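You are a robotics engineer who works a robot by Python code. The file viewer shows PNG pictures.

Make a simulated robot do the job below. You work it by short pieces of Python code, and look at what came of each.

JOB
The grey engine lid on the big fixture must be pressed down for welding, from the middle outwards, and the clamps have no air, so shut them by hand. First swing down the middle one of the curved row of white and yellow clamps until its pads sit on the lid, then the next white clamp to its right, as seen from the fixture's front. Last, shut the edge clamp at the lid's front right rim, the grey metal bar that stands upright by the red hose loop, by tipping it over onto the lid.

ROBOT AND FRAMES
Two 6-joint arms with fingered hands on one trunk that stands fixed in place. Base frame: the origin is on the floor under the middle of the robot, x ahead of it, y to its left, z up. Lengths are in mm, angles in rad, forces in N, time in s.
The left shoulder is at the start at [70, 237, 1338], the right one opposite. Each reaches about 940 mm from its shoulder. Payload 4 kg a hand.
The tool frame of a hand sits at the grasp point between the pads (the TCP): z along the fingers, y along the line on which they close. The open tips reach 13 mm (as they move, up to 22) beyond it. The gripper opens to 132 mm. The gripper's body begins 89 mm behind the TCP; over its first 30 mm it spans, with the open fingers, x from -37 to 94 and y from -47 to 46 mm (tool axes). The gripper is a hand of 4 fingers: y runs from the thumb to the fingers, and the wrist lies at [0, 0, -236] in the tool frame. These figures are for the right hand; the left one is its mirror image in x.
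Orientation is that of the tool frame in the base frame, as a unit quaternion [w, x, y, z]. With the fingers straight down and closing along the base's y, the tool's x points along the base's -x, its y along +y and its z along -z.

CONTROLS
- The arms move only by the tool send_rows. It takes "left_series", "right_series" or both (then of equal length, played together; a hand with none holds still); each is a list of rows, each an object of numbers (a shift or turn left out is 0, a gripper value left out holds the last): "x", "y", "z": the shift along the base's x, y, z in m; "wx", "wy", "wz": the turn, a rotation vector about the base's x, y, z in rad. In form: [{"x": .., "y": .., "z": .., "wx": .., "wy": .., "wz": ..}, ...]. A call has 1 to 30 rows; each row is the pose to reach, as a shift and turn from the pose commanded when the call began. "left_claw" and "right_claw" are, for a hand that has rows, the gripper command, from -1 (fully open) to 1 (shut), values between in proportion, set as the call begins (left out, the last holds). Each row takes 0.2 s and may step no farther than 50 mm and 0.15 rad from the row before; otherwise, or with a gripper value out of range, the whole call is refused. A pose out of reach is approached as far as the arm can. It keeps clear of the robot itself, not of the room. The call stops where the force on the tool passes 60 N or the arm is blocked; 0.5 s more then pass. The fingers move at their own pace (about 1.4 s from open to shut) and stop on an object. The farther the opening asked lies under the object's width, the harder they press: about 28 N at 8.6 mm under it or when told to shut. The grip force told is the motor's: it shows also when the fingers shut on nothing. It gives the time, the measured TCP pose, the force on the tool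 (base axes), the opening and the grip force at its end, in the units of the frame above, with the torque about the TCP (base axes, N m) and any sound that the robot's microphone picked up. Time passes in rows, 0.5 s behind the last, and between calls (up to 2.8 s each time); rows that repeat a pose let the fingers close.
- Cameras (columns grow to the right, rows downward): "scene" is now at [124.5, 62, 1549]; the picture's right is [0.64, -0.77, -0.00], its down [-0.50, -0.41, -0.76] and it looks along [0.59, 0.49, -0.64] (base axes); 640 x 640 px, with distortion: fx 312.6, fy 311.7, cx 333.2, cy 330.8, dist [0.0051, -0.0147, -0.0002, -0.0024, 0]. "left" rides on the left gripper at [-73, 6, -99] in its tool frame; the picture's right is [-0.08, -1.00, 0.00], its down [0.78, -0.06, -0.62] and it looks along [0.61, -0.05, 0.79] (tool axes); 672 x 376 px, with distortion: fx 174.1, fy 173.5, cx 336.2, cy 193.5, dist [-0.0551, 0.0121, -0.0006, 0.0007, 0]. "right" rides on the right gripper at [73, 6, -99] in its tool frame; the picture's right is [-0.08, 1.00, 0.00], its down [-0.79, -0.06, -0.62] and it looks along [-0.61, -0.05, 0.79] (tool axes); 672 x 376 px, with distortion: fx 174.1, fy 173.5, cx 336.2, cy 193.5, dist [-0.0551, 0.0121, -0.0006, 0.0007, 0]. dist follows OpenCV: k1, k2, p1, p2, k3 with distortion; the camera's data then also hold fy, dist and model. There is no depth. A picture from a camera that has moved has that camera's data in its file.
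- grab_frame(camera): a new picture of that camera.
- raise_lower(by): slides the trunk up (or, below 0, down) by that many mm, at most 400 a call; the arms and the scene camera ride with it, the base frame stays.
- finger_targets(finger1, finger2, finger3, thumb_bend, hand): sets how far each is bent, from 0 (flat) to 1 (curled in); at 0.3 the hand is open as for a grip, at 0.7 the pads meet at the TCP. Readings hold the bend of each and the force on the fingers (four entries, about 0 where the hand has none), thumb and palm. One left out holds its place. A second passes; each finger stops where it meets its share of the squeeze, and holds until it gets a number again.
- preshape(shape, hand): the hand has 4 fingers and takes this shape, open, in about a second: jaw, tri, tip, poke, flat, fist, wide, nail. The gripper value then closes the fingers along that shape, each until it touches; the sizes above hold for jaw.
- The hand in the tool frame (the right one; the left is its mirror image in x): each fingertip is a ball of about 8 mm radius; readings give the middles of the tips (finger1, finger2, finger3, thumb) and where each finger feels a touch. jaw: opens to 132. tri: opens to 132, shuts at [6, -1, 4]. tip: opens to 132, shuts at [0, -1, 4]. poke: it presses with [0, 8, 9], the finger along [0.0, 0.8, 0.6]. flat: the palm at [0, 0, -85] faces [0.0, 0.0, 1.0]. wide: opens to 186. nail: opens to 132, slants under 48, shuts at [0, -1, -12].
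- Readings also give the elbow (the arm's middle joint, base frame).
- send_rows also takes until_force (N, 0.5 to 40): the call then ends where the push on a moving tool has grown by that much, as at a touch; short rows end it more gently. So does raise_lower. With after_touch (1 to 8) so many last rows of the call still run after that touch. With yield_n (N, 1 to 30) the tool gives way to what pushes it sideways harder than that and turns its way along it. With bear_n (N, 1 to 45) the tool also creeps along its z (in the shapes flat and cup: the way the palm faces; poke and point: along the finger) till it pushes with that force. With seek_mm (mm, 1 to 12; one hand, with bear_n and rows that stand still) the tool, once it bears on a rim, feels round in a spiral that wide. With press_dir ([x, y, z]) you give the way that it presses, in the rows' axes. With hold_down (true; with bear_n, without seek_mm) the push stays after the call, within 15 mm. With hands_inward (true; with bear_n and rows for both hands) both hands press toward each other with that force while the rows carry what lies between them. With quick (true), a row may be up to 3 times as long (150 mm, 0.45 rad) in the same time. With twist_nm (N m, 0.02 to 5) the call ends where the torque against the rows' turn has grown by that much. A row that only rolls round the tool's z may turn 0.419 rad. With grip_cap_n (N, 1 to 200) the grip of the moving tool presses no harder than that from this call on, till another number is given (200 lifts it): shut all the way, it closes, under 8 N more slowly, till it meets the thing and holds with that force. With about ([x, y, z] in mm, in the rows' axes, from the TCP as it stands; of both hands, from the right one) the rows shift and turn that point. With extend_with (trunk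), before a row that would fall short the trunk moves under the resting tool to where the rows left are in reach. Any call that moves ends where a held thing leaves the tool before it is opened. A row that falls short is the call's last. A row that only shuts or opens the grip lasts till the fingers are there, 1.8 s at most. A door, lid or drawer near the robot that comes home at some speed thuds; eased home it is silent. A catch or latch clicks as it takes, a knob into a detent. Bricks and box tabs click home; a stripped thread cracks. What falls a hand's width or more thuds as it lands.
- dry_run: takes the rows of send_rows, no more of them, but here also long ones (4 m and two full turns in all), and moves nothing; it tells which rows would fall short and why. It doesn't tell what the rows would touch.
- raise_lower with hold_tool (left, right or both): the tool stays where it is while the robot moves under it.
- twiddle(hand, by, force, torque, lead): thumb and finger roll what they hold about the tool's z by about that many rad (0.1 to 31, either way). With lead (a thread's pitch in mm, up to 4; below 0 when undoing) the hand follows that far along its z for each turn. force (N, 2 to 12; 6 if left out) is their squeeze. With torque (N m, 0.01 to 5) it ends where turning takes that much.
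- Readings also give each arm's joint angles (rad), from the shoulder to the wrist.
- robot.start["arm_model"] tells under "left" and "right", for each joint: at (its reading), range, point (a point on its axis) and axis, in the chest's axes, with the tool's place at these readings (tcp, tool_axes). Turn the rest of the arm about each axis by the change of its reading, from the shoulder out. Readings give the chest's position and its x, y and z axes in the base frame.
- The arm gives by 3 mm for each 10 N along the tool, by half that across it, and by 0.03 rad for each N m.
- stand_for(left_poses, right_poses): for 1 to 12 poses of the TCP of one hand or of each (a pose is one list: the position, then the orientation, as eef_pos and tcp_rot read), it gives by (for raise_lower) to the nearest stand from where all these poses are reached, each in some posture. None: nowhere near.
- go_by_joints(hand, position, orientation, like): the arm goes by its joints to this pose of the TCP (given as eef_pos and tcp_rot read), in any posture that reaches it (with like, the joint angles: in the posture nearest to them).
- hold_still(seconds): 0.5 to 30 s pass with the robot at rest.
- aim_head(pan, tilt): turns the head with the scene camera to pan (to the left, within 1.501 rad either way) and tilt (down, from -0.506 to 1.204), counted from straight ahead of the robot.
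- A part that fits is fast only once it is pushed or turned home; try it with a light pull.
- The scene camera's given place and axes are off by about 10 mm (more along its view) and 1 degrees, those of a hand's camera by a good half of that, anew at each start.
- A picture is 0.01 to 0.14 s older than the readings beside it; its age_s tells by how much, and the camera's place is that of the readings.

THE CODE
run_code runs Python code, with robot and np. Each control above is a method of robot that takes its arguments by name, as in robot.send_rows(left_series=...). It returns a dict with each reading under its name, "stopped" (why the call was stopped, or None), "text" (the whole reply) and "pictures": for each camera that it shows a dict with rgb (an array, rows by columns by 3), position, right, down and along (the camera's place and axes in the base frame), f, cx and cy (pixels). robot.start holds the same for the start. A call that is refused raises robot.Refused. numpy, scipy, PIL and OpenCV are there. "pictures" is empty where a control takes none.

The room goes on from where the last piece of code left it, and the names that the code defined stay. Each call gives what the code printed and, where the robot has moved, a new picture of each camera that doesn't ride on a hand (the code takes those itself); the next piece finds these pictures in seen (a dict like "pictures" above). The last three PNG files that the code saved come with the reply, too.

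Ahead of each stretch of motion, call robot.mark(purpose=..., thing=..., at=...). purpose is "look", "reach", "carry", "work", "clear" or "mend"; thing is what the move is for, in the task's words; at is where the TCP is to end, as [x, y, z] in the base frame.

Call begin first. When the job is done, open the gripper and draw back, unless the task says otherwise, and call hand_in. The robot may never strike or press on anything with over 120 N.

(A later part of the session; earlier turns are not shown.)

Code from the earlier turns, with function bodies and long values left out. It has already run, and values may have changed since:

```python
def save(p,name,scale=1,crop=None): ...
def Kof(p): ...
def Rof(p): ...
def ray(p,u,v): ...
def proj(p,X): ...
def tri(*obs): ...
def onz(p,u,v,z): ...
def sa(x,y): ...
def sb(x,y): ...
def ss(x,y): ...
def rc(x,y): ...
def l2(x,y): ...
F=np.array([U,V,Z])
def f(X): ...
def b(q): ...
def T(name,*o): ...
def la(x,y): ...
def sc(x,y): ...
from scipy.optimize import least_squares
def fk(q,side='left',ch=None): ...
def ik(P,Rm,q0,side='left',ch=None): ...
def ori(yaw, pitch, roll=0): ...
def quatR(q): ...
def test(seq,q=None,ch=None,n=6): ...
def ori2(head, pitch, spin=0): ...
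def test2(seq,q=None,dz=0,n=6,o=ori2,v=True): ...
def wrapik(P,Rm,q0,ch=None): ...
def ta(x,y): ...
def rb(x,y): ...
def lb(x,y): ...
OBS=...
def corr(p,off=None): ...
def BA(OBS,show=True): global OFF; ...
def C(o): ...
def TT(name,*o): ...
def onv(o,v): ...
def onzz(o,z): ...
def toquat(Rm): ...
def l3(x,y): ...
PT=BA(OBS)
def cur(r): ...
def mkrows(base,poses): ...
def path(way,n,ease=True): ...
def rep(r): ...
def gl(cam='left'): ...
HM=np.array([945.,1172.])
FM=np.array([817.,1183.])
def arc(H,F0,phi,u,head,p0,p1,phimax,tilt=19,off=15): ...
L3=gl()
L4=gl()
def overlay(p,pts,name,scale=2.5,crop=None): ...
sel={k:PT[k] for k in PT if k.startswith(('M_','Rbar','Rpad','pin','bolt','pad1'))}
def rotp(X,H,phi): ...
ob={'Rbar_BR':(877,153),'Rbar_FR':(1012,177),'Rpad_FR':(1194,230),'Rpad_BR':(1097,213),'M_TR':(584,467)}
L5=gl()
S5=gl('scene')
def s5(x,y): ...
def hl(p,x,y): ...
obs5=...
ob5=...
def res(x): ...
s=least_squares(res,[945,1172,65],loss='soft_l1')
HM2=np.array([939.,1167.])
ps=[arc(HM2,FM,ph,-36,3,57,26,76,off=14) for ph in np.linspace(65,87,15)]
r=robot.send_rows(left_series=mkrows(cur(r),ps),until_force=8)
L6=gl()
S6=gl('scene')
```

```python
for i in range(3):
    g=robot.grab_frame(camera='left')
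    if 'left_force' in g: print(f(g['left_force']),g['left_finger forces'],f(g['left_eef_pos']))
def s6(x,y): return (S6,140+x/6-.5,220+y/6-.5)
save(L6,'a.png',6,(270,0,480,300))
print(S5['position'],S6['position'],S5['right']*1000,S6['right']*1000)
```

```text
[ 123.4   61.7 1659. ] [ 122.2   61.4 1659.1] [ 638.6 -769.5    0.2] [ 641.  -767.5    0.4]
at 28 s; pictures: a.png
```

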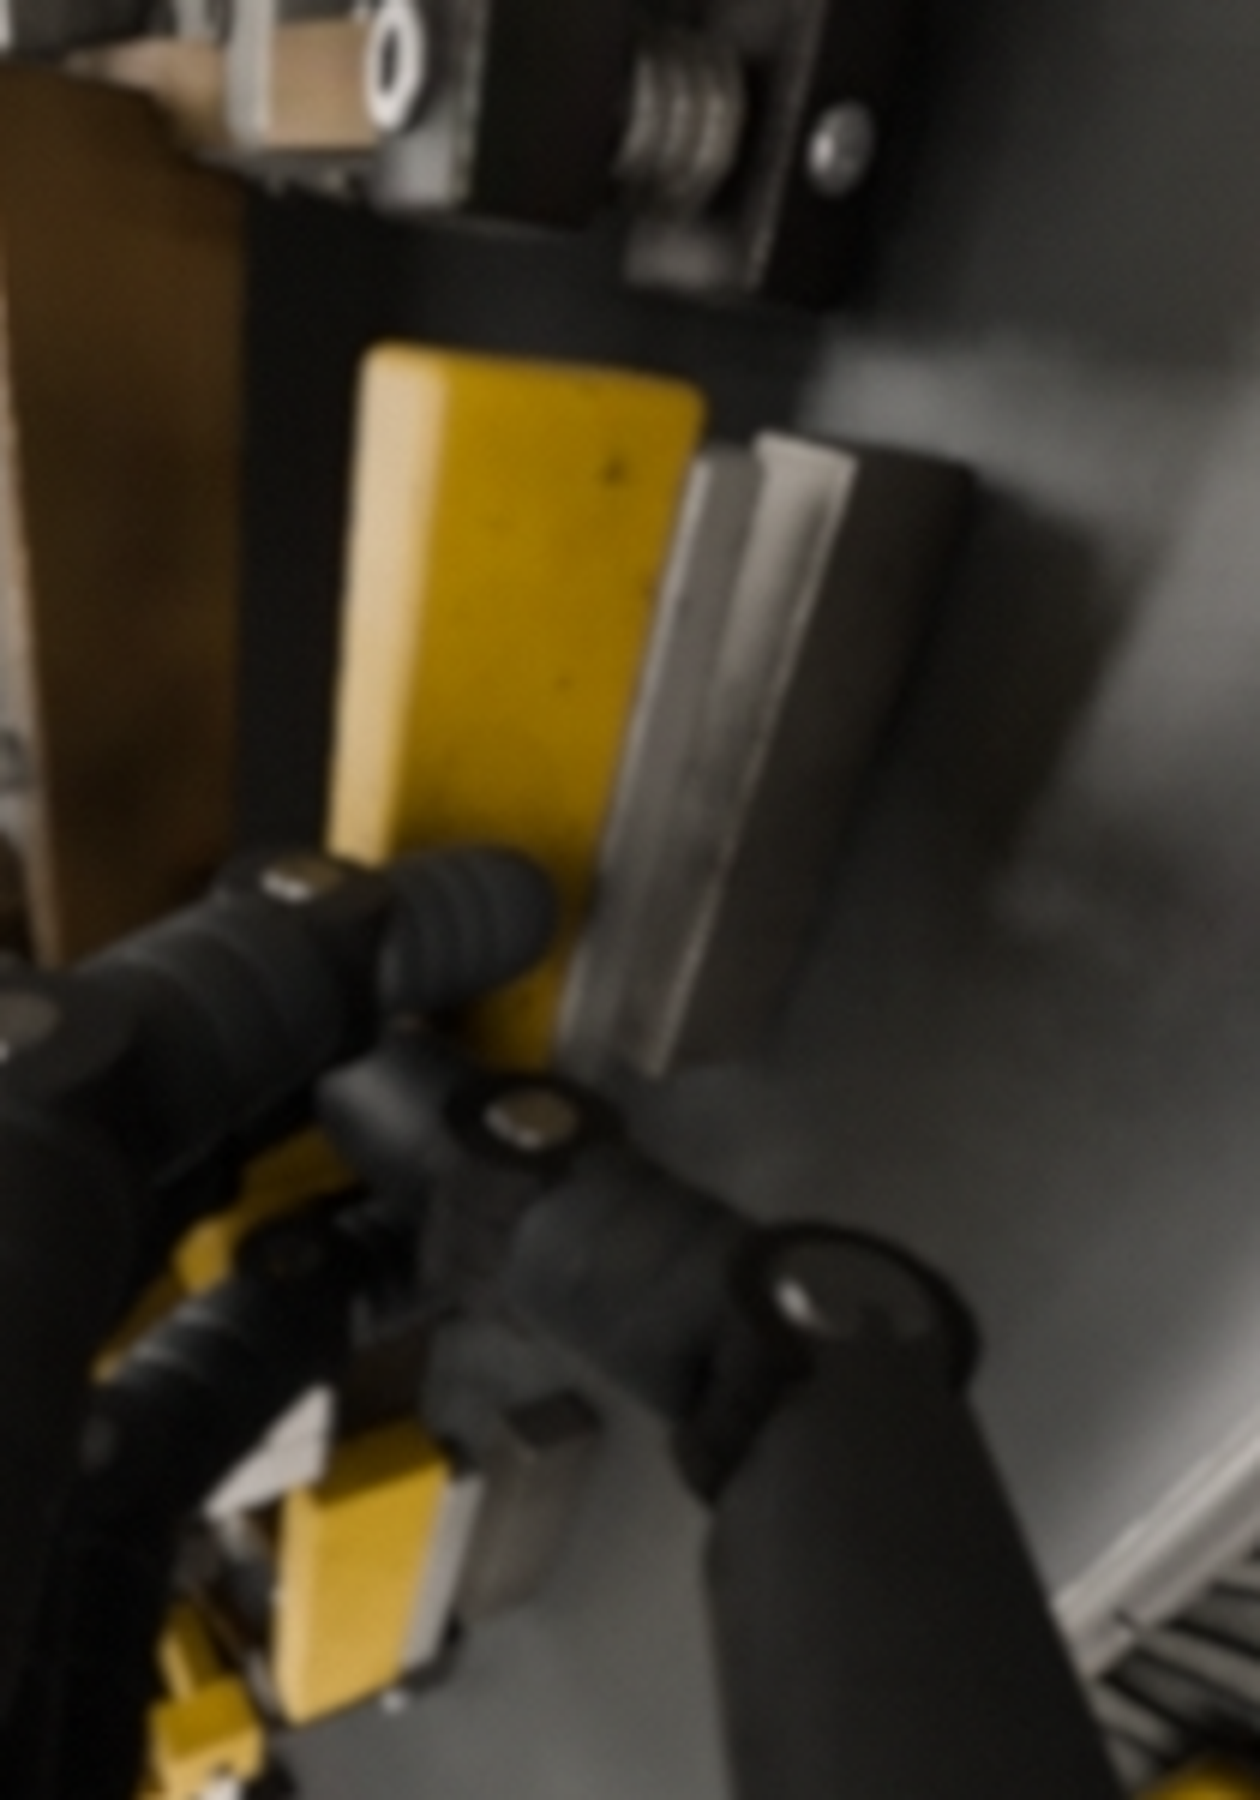

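```python
def h6(p,x,y): return (p,270+x/6-.5,y/6-.5)
OBS['pad1']+= [h6(L5,738,162),h6(L6,838,150),hl(L3,930,104),hl(L4,922,101)]
OBS['bolt']+= [h6(L5,355,88),h6(L6,393,65),hl(L3,870,90),hl(L4,854,86)]
OBS['pin']+= [hl(L3,673,265),hl(L4,644,279),s5(855,402),s6(862,402)]
OBS['Rbar_BR']+=[hl(L3,874,149)];OBS['Rbar_FR']+=[hl(L3,1000,170)];OBS['Rpad_FR']+=[hl(L3,1166,223)];OBS['M_yh']+=[hl(L3,810,478)];OBS['Rbar_FL']+=[hl(L3,908,486)]
OBS['L1_TL']+=[s5(181,446),s6(190,446)];OBS['L1_BL']+=[s5(193,478),s6(202,477)];OBS['L1_TR']+=[s5(299,444),s6(309,442)];OBS['L1_BR']+=[s5(310,475),s6(317,473)]
OBS.update({
'c_barBR':[h6(L5,425,348),h6(L6,450,357),s5(1004,615),s6(1011,615)],
'c_barFR':[h6(L5,645,372),h6(L6,708,390),s5(1004,655),s6(1011,657)],
'c_spot':[h6(L5,567,450),h6(L6,613,470)],
'c_padBR':[h6(L5,778,432),h6(L6,857,458)],
'c_padFR':[h6(L5,887,447),h6(L6,977,472)],
'c_padBL':[h6(L5,622,1005),h6(L6,660,1075)],
'c_TR':[s5(750,454),s6(756,455)],
'c_BR':[s5(755,484),s6(762,484),hl(L5,518,576),hl(L6,490,611)],
'c_ycorner':[s5(450,693),s6(457,691),h6(L5,392,1612),h6(L6,400,1675)],
})
OBS.pop('c_TR')
PT=BA(OBS)
```

```text
R_TL [  73.7  936.4 1228.2] [0.1, 0.1, 0.0]
R_BL [  73.3  919.2 1222.7] [0.2, 0.2, 0.2]
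R_TR [ 125.2  935.1 1230.3] [0.1, 0.1, 0.1]
R_BR [ 125.   920.  1224.3] [0.2, 0.3, 0.2]
R_yh [  64.4  845.  1205. ] [0.2, 0.2, 0.1]
R_bolt [  99.8  788.3 1174.1] [0.3, 0.2, 0.3]
R_padFR [ 118.5  765.2 1161.9] [0.4, 0.1, 0.2]
L1_TL [-331.5  899.  1178.9] [0.2, 0.1, 0.1, 0.3, 0.2]
L1_BL [-332.9  900.6 1160.5] [0.3, 0.3, 0.2, 0.2, 0.0]
L1_TR [-279.4  897.6 1177.9] [0.3, 0.2, 0.5, 0.1, 0.3]
L1_BR [-281.1  900.  1159.1] [0.3, 0.2, 0.2, 0.1, 0.2]
L2_TL [-438.2  923.6 1223.3] [0.0, 0.0]
L2_BL [-447.1  925.3 1208.6] [0.1, 0.0]
L2_TR [-396.3  918.5 1194.1] [0.2, 0.1, 0.1]
L2_BR [-404.9  919.8 1179.8] [0.1, 0.1, 0.2]
L2_yh [-437.4  912.7 1114.6] [0.1, 0.1, 0.2, 0.4]
R2_TL [ 191.4  915.1 1193.8] [0.5, 0.1, 0.5, 0.4]
R2_BL [ 200.3  917.4 1179.3] [0.4, 0.0, 0.7, 0.5]
R2_TR [ 234.3  921.3 1221.8] [0.4, 0.1, 0.6, 0.5]
R2_BR [ 243.7  922.9 1207.6] [0.2, 0.1, 0.3, 0.4]
pad1 [  55.9  907.8 1005.5] [0.4, 0.5, 0.8, 0.1, 0.4, 2.5, 0.7, 0.5, 1.0]
pad2 [ 157.2  923.1 1010.7] [0.3, 0.8, 0.1, 0.6]
bolt [  55.8  919.  1053. ] [1.5, 0.1, 0.3, 0.7, 0.2, 2.3, 0.3, 0.3, 1.3]
led [212.1 661.4 812.7] [0.5, 0.5, 0.3]
hole1 [481.7 725.3 837.7] [0.2, 0.3]
hole2 [562.  725.1 837.8] [0.2, 0.3]
hole3 [631.9 724.3 837.6] [0.1, 0.1]
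M_ycorner [-243.1  801.4 1179.6] [0.5, 0.2, 0.1, 0.8, 1.1]
M_padFL [-236.1  764.  1163.1] [1.6, 1.1, 0.3, 0.3]
M_padFR [-153.2  762.6 1162.8] [1.9, 0.9, 0.5, 1.3]
M_padBL [-239.   785.7 1166.4] [0.5, 0.7, 0.6, 1.2]
M_padBR [-154.2  783.2 1168.4] [0.1, 0.4, 0.2]
Lbartip [-597.3  891.7 1087.9] [0.4, 0.5, 0.4]
padL [-514.8  937.1 1059.9] [0.5, 0.6, 0.3]
padL2 [-463.8  964.8 1034.9] [0.3, 0.2, 0.3, 0.4]
M_TL [-128.2  924.4 1219.1] [0.3, 0.2]
M_BL [-128.6  909.8 1211.6] [0.2, 0.2]
M_TR [ -76.4  924.7 1217.9] [0.0, 0.0]
M_BR [ -77.4  910.4 1210.7] [0.2, 0.1]
M_yh [ -68.3  836.2 1193.5] [0.1, 0.2, 0.1]
M_bolt [-104.1  790.3 1166. ] [0.0, 0.0, 0.0]
Rbar_FL [ -63.3  803.1 1177.1] [0.1, 0.5, 0.2, 0.3]
Rbar_FR [  34.7  801.8 1178.8] [0.1, 0.4, 0.5, 0.4]
Rbar_BR [  34.7  832.1 1185.6] [0.3, 0.3, 0.3, 0.3]
Rpad_FR [  30.4  764.6 1159.7] [0.4, 0.4, 0.3]
Rpad_FL [ -52.7  763.6 1160.2] [0.3, 0.1]
Rpad_BR [  30.9  783.3 1167.9] [0.0, 0.0]
pin [ -34.8  989.6 1129.1] [0.1, 0.0, 0.6, 0.4, 1.0, 0.3, 0.2]
c_barBR [  34.5  886.7 1060.9] [2.3, 0.5, 0.3, 0.5]
c_barFR [  34.6  873.2 1044. ] [1.7, 0.8, 0.6, 0.2]
c_spot [  27.2  883.6 1044. ] [2.7, 0.9]
c_padBR [  1046731.5 -12086242.5  13077000.6] [0.8, 0.8]
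c_padFR [ 125.  -179.6 2357. ] [0.0, 0.0]
c_padBL [-85.6 922.  971.6] [0.9, 0.7]
c_BR [ -74.1  887.1 1162.5] [4.1, 4.2, 1.5, 1.8]
c_ycorner [-244.5  884.5 1035.3] [0.0, 0.1, 2.7, 0.8]
[[ 6.3  6.8 11.1 -0.4  0.3 -0.3]
 [-2.1  2.   0.9  0.3 -0.2 -0.3]
 [ 8.4 -2.6 18.5  0.2  0.3 -0.4]]
at 28 s; pictures: none, as the robot has not moved
```

```python
ps=[(-36.5,868,1061,3,26,0),(-36.5,864.5,1055,3,26,0),(-36.5,864,1047,3,25,0)]
r=robot.send_rows(left_series=mkrows(cur(r),ps));rep(r)
ps=[(-36.5,v,1046-(v-864)*.2,3,25,0) for v in np.arange(866.5,890,2.5)]
r=robot.send_rows(left_series=mkrows(cur(r),ps),until_force=12);rep(r)
L7=gl();S7=gl('scene')
save(L7,'a.png',2.5)
save(S7,'b.png',6,(140,220,400,390))
```

```text
t 28.9 stopped None tcp [ -33.9  860.6 1053.3] F [-0.5 -6.2 15.8] tq [0.35, -0.3, 0.01] ff [0.0, 18.8, 0.0, 0.1, 0.0, 0.0] q [-0.005, 0.674, 0.0, 1.593, -0.353, -0.93, 1.213]
tips [[-23.4, -3.0, 3.0], [0.1, 18.1, 10.5], [23.3, -3.3, 4.0], [0.1, -1.0, 1.4]]
  | left joints allow a turn about the tool's z of: [4.189, -1.745]
t 30.5 stopped stopped in row 2 (left hand): the force on the tool changed by as much as was asked; the commanded pose now lies on the row's line, as far along as the tool got tcp [ -33.4  863.4 1054.7] F [-3.5 -2.4 12.1] tq [0.2, -0.25, 0.08] ff [0.0, 15.4, 0.1, 0.0, 0.0, 0.0] q [-0.003, 0.67, 0.0, 1.588, -0.374, -0.922, 1.22]
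tips [[-23.4, -3.0, 3.0], [0.7, 15.0, 10.5], [23.3, -3.3, 4.0], [0.1, -1.0, 1.4]]
  | left joints allow a turn about the tool's z of: [4.189, -1.745]
  | stopped in row 2 (left hand): the force on the tool changed by as much as was asked; the commanded pose now lies on the row's line, as far along as the tool got
at 32 s; pictures: scene, a.png, b.png
```

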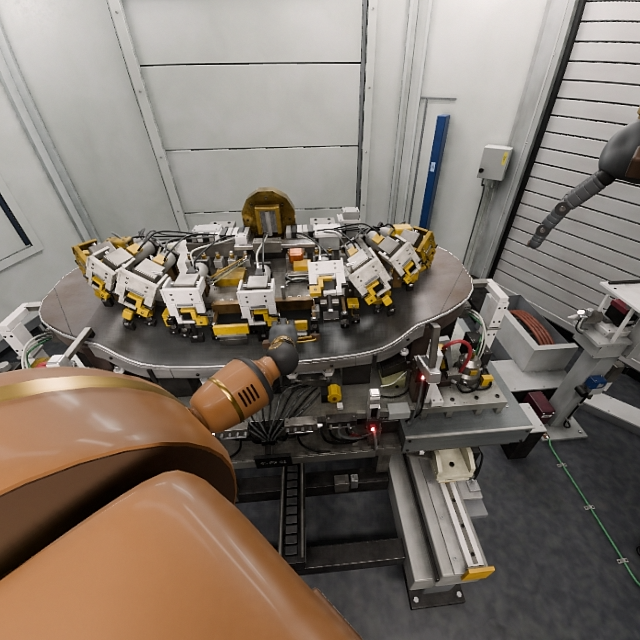

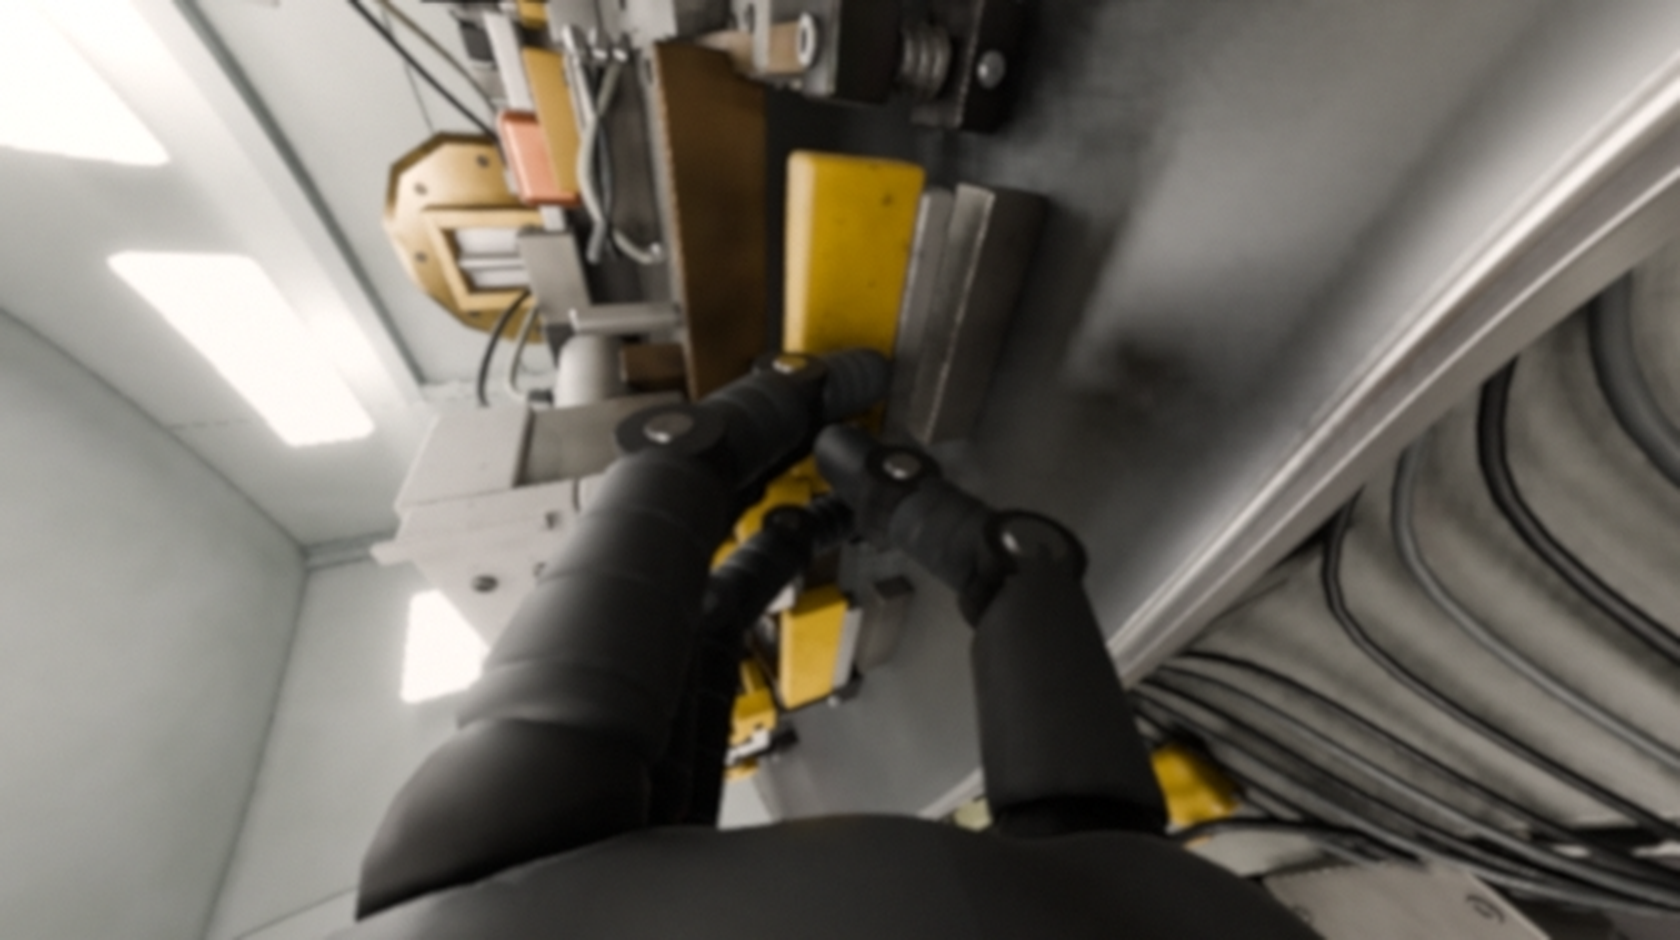

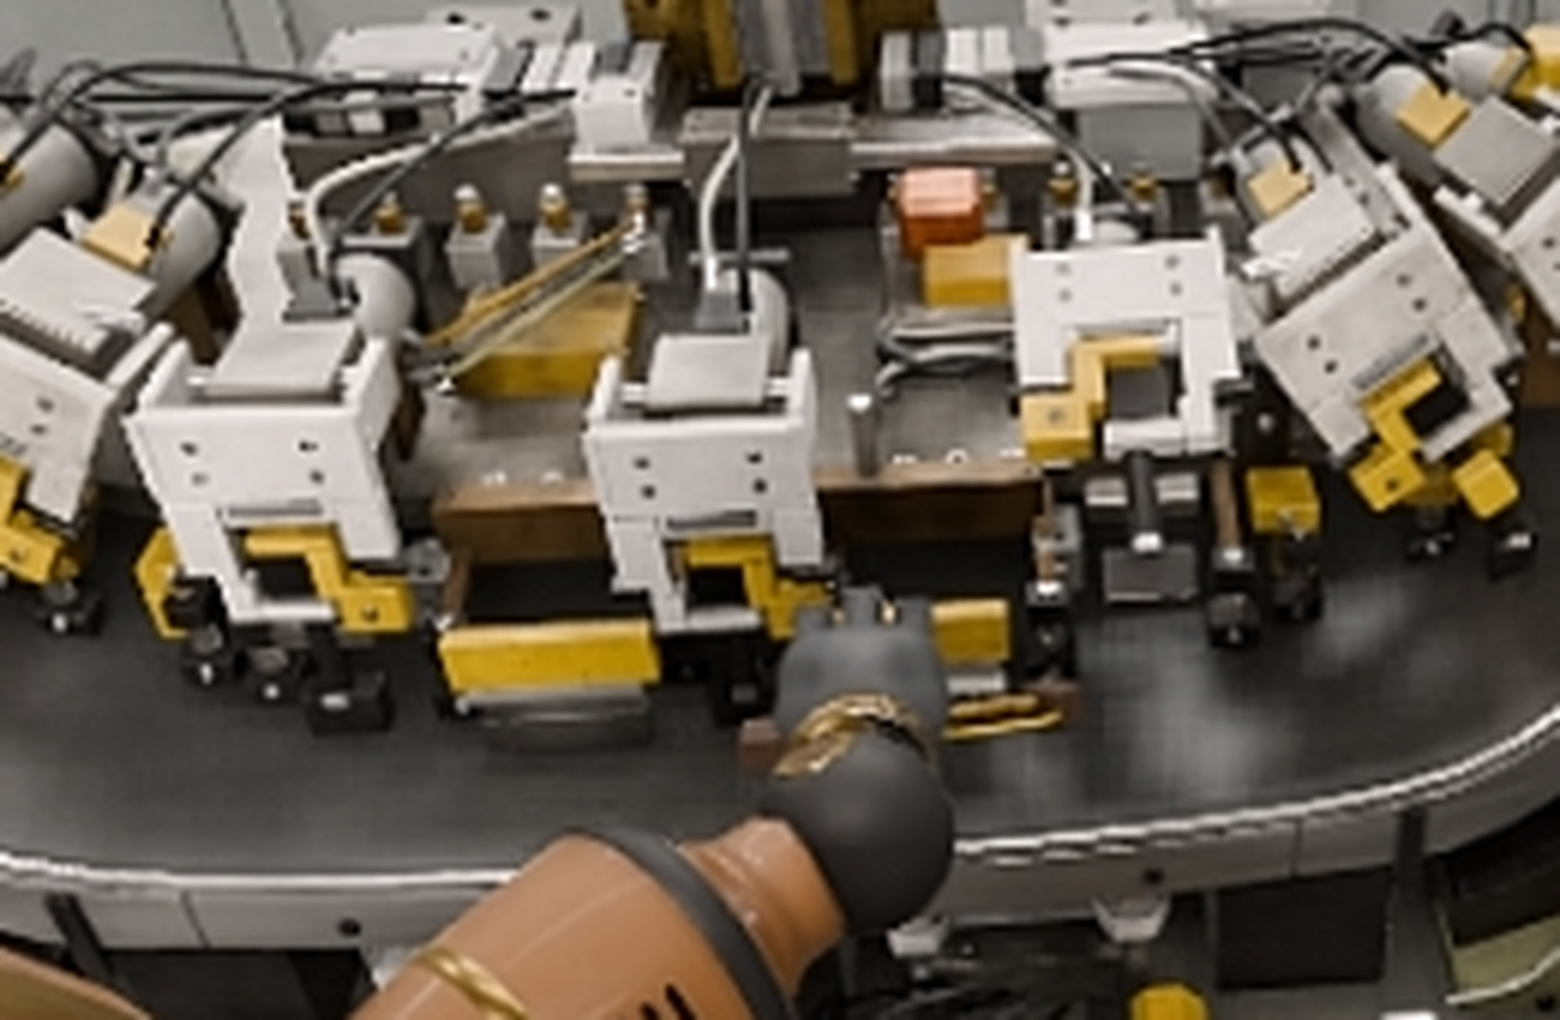

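```python
HR=np.array([951.,1175.]);FR=np.array([845.,1204.5])
def arc2(H,F0,phi,u,head,p0,p1,phimax,tilt=20,off=8.5,tip=(0,10.5,8)):
    a=np.radians(phi);Rr=np.array([[np.cos(a),-np.sin(a)],[np.sin(a),np.cos(a)]])
    n=Rr@np.array([-np.sin(np.radians(tilt)),np.cos(np.radians(tilt))])
    P=np.r_[u,H+Rr@(F0-H)+off*n];pit=p0+(p1-p0)*phi/phimax
    P=P-F@ori2(head,pit)@np.array(tip)
    return np.r_[P,head,pit,0]
aR=lambda ph,off=8.5: arc2(HR,FR,ph,65,0,55,25,70,off=off)
for ph in [0,20,40,60,70,80]: print(aR(ph))
way=[(-33.4,863.4,1054.7,3,25,0),(-34,855,1069,3,25,0),(-35,812,1100,3,28,0),(-33,785,1190,3,36,0),(-5,790,1248,2,45,0),(50,815,1252,0,52,0),aR(0,24)]
ps=path(way,20)
print(ps[[0,1,2,-3,-2,-1]])
rows=mkrows(cur(r),ps)
print(robot.dry_run(left_series=rows)['text'])
test2([tuple(aR(p).round()) for p in [0,30,70]],q=np.array(r['left_joint angles']),dz=110)
robot.mark(purpose='clear',thing='middle clamp of the curved row',at=b(ps[4][:3]).round().tolist())
robot.mark(purpose='reach',thing='next white clamp to the right',at=b(ps[-1][:3]).round().tolist())
r=robot.send_rows(left_series=rows);rep(r)
L8=gl();S8=gl('scene')
overlay(L8,{k:PT[k] for k in PT if k.startswith(('R_','pin','pad1','pad2','c_bar'))},'a.png')
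save(S8,'b.png',6,(140,220,400,390))
```

```text
[  65.   828.9 1213.     0.    55.     0. ]
[  65.   822.7 1171.5    0.    46.4    0. ]
[  65.   830.7 1130.3    0.    37.9    0. ]
[  65.   852.  1094.2    0.    29.3    0. ]
[  65.   866.8 1079.3    0.    25.     0. ]
[  65.   884.  1067.3    0.    20.7    0. ]
[[ -33.8  858.1 1064.6    3.    25.     0. ]
 [ -34.2  850.  1073.9    3.    25.1    0. ]
 [ -34.6  837.3 1082.1    3.    25.7    0. ]
 [  55.6  818.  1248.3    0.    53.     0. ]
 [  61.2  821.2 1237.8    0.    54.1    0. ]
 [  65.   823.6 1227.6    0.    55.     0. ]]
every row is in reach
left fingertips at the last pose, as now bent (base frame): [[646.0, 523.0, 1215.0], [643.0, 553.0, 1220.0], [614.0, 556.0, 1215.0], [630.0, 540.0, 1218.0]]
(np.float64(65.0), np.float64(829.0), np.float64(1213.0), np.float64(0.0), np.float64(55.0), np.float64(0.0)) q [0.56, 0.64, 0.0, 1.69, 0.22, -1.78, 0.67] e 0.0 elbow [-142.   494.9 1218.5] wrist [  65.   693.5 1406.6]
(np.float64(65.0), np.float64(825.0), np.float64(1151.0), np.float64(0.0), np.float64(42.0), np.float64(0.0)) q [0.31, 0.59, 0.0, 1.78, 0.01, -1.48, 0.78] e 0.0 elbow [-173.1  443.9 1172.3] wrist [  65.   649.4 1309.1]
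(np.float64(65.0), np.float64(867.0), np.float64(1079.0), np.float64(0.0), np.float64(25.0), np.float64(0.0)) q [0.21, 0.47, 0.0, 1.56, -0.4, -0.99, 0.97] e 0.0 elbow [-164.2  400.6 1140.2] wrist [  65.   652.8 1178.9]
t 38.7 stopped None tcp [  64.4  827.8 1221.7] F [ 0.7 -0.3  0.6] tq [0.01, -0.03, 0.04] ff [0.1, 0.0, 0.0, 0.0, 0.1, 0.1] q [0.579, 0.641, 0.0, 1.686, 0.239, -1.81, 0.674]
tips [[-22.8, -1.4, 2.3], [0.1, 11.0, 8.3], [22.7, -2.7, 1.7], [-0.6, 0.0, 0.8]]
  | left joints allow a turn about the tool's z of: [3.665, -2.269]
at 40 s; pictures: scene, a.png, b.png
```

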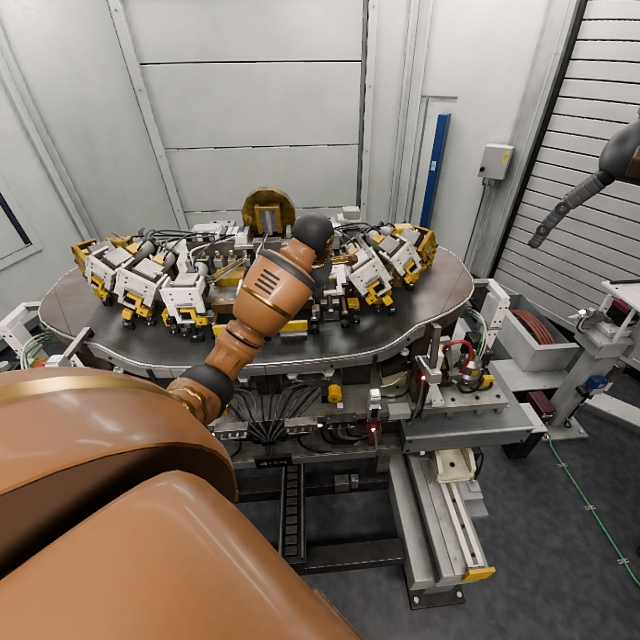

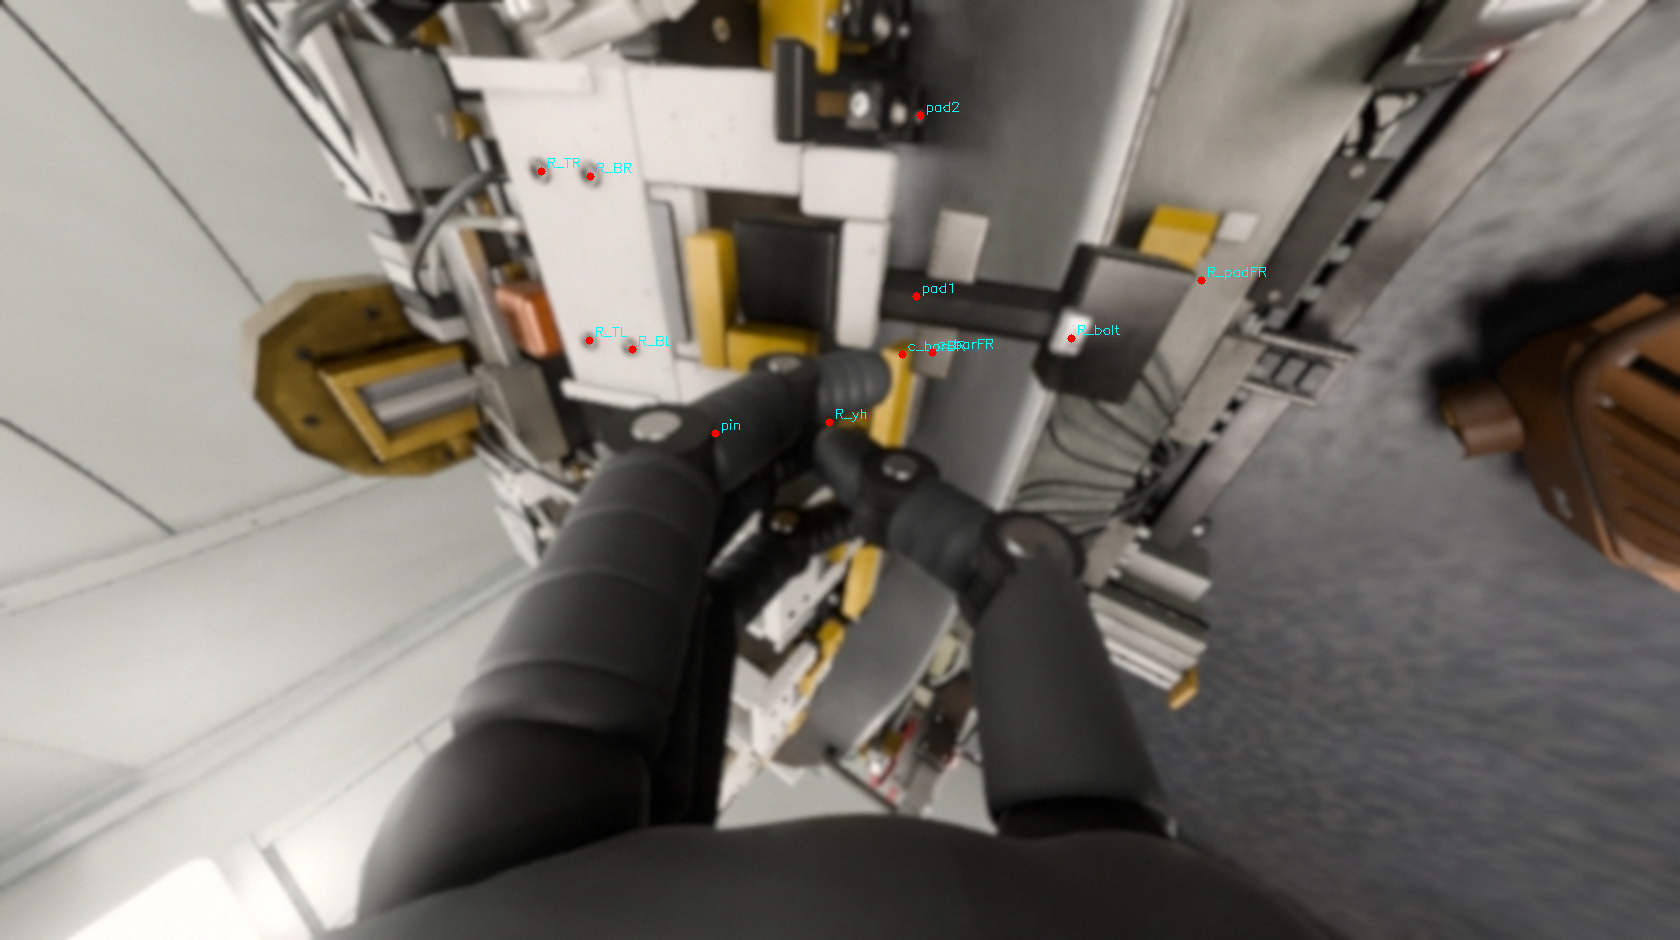

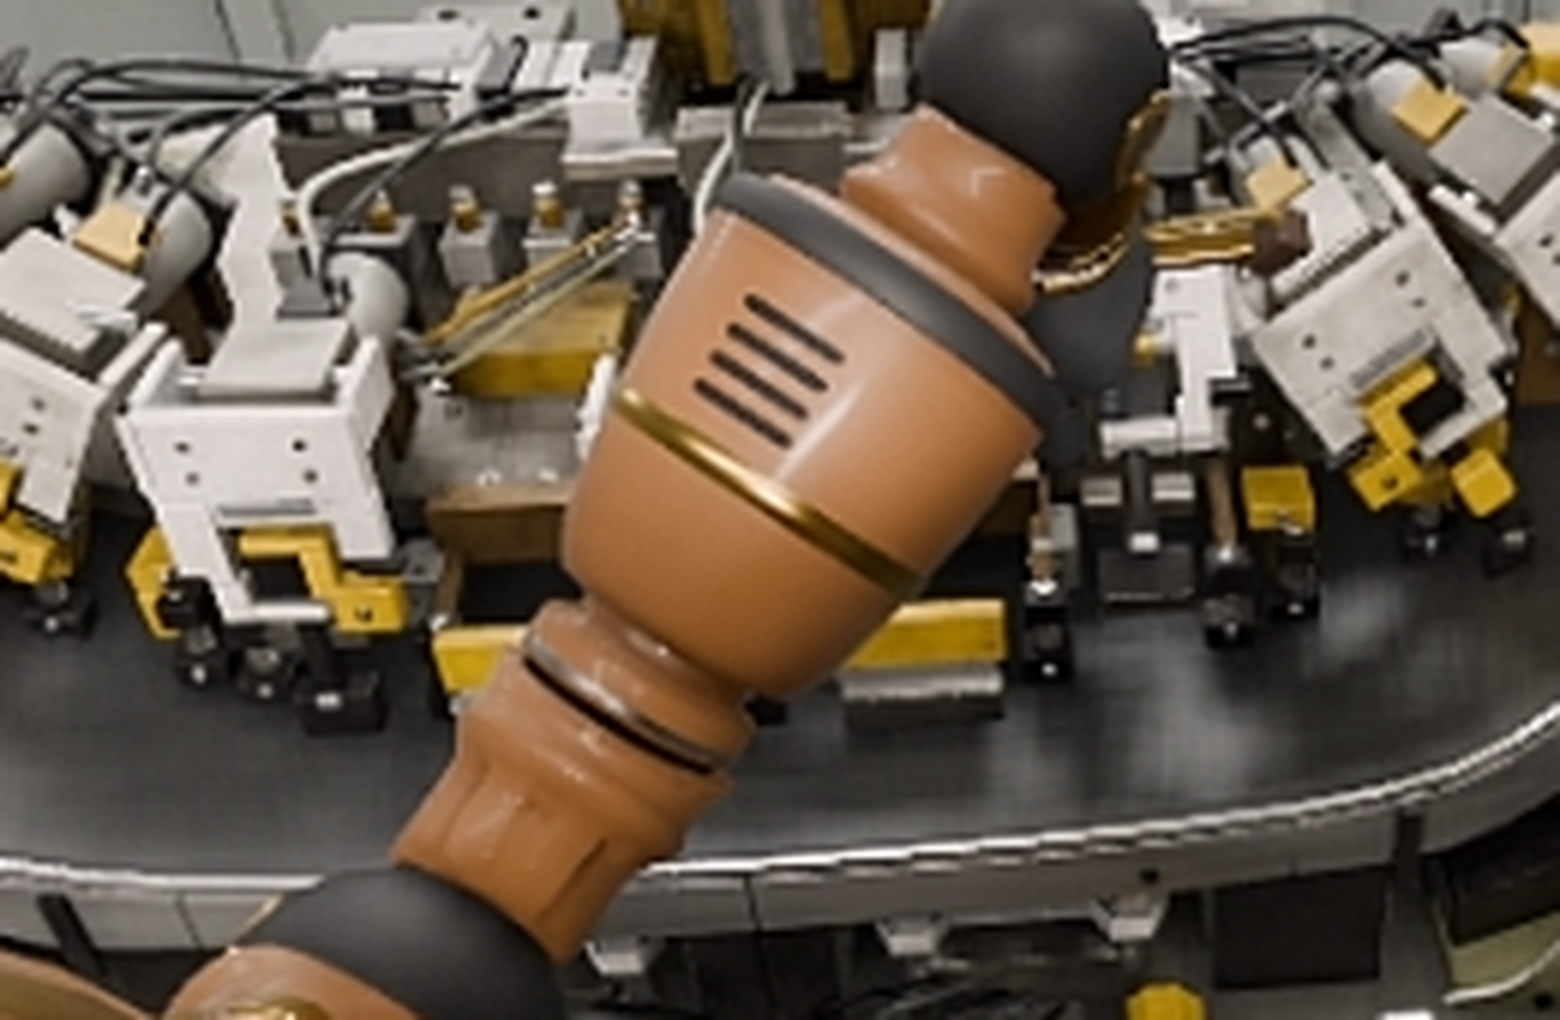

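```python
ps=[aR(0,12)]+[aR(ph) for ph in np.linspace(2,80,27)]
robot.mark(purpose='work',thing='next white clamp to the right',at=b(aR(70)[:3]).round().tolist())
r=robot.send_rows(left_series=mkrows(cur(r),ps),until_force=10);rep(r)
L9=gl();S9=gl('scene')
overlay(L9,{k:rotp(PT[k],HR,70) for k in PT if k.startswith('R_')},'a.png')
save(S9,'b.png',6,(140,220,400,390))
```

```text
t 48.3 stopped stopped in row 28 (left hand): the force on the tool changed by as much as was asked; the commanded pose now lies on the row's line, as far along as the tool got tcp [  64.1  871.2 1071.2] F [-1.3 -4.9  1.6] tq [0.04, -0.02, 0.06] ff [0.1, 0.1, 0.1, 0.0, 0.1, 0.0] q [0.206, 0.45, 0.0, 1.503, -0.489, -0.908, 1.033]
tips [[-22.9, -3.6, 1.7], [0.1, 11.0, 8.3], [22.6, -3.6, 2.8], [-0.7, 0.8, 0.6]]
  | left joints allow a turn about the tool's z of: [4.014, -1.92]
  | heard: click
  | stopped in row 28 (left hand): the force on the tool changed by as much as was asked; the commanded pose now lies on the row's line, as far along as the tool got
at 50 s; pictures: scene, a.png, b.png
```

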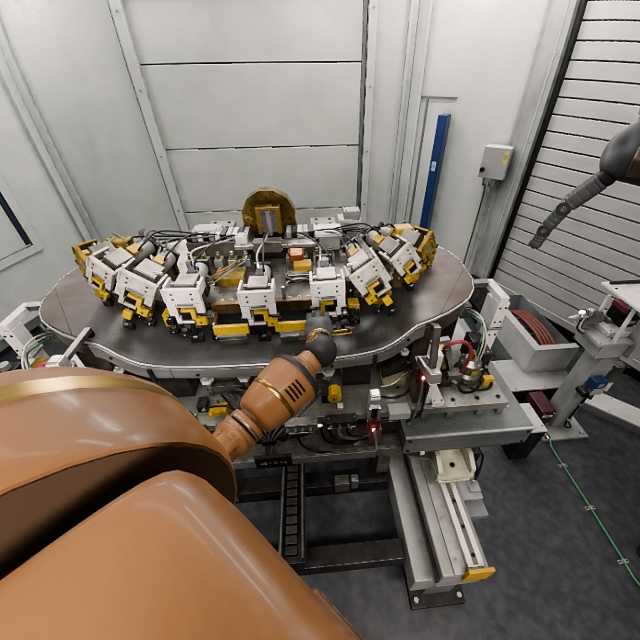

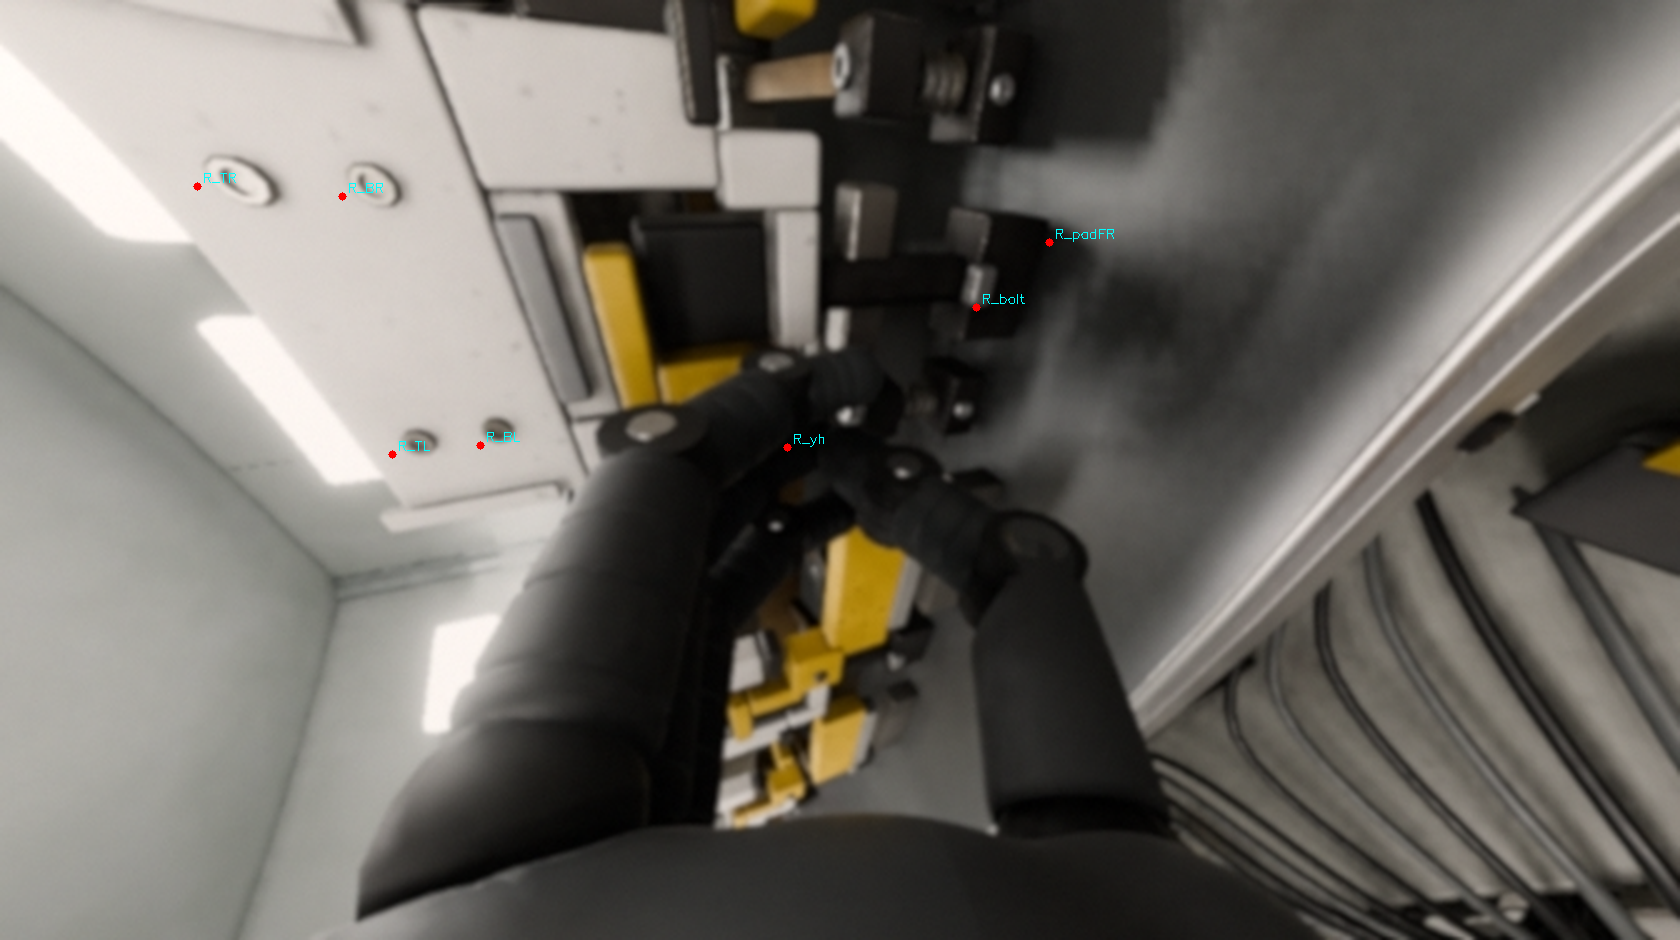

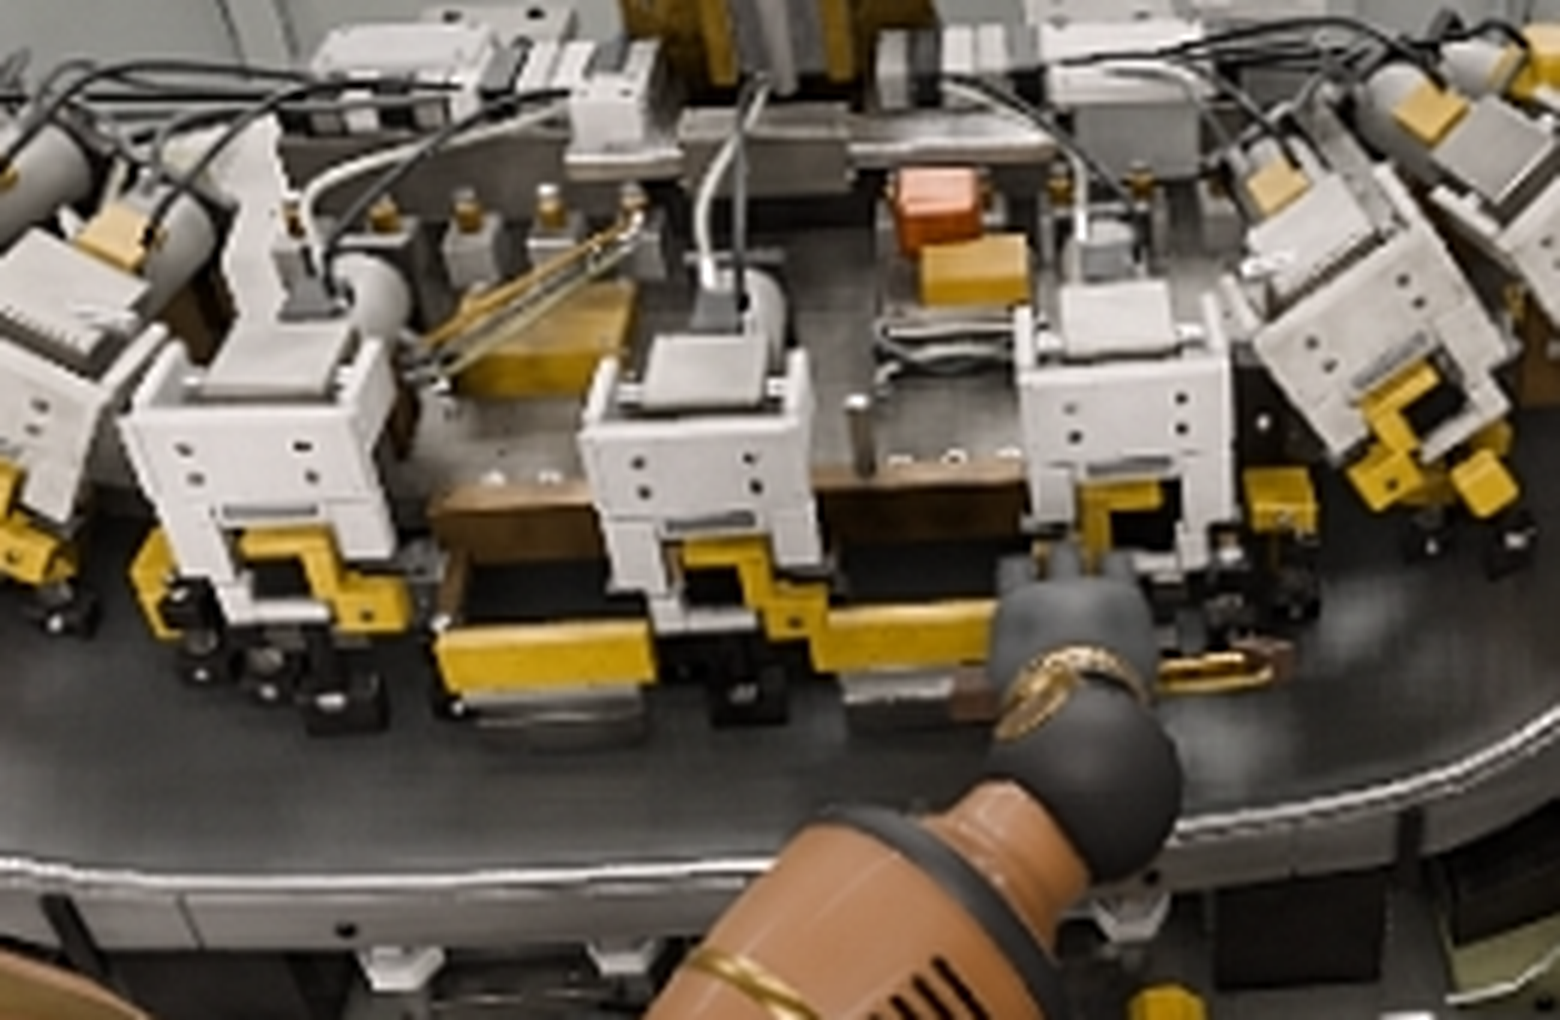

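```python
def s9(x,y): return (S9,140+x/6-.5,220+y/6-.5)
def s8(x,y): return (S8,140+x/6-.5,220+y/6-.5)
save(L9,'a.png',7,(270,170,420,340))
save(S9,'b.png',9,(380,290,510,430))
R9=gl('right');save(R9,'c.png',9,(360,70,490,210))
def fitpose(ob,H0):
    def res(x): return np.concatenate([proj(corr(o[0]),b(rotp(PT[k],x[:2],x[2])))[0]-o[1:] for k,o in ob])
    s=least_squares(res,[*H0,70],loss='soft_l1');print(s.x,s.fun);return s.x
xr=fitpose([('R_TL',s9(1072,408)),('R_BL',s9(1075,437)),('R_TR',s9(1182,398)),('R_BR',s9(1182,428)),('R_TL',hl(L9,418,441)),('R_BL',hl(L9,498,430)),('R_TR',hl(L9,240,181)),('R_BR',hl(L9,373,185)),('R_bolt',hl(L9,980,285)),('R_padFR',hl(L9,1050,220))],HR)
xm=fitpose([('M_TL',s9(639,463)),('M_BL',s9(644,492)),('M_TR',s9(751,457)),('M_BR',s9(756,486)),('M_yh',s9(795,623)),('M_bolt',s9(742,692)),('M_ycorner',s9(450,693)),('M_yh',hl(L9,821,676)),('Rbar_FL',hl(L9,886,643)),('M_ycorner',hl(L9,851,769)),('Rbar_BR',hl(L6,855,149)),('Rbar_FR',hl(L6,970,162)),('Rpad_FR',hl(L6,1082,197)),('Rpad_BR',hl(L6,1032,191))],HM2)
for k in ['R_TL','R_yh','R_padFR']: print(k,rotp(PT[k],xr[:2],xr[2]))
for k in ['M_TL','M_yh','Rpad_FR']: print(k,rotp(PT[k],xm[:2],xm[2]))
```

```text
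[ 955.7 1176.9   69.3] [-0.3 -1.  -0.7 -0.3 -0.5  0.2 -0.6  0.  -2.2  0.2 -0.6  1.7  1.7  2.2
  0.2  3.8 -1.2  7.9 -0.1  8.6]
[ 948.4 1164.9   68.7] [ 0.3  0.4  0.4  0.   0.3  0.2  0.  -0.2  0.1 -0.2 -0.3  0.5  0.7  1.4
 -0.1 -0.1  0.  -0.3  1.7  0.8 -2.5 -0.8  4.7  0.4 -0.2 -1.  -0.  -1.5]
R_TL [  73.7  901.  1176.9]
R_yh [  64.4  890.4 1083.2]
R_padFR [118.5 902.5 993.3]
M_TL [-128.2  889.2 1162.2]
M_yh [ -68.3  881.  1070.7]
Rpad_FR [ 30.4 886.5 991.8]
at 52 s; pictures: a.png, b.png, c.png
```

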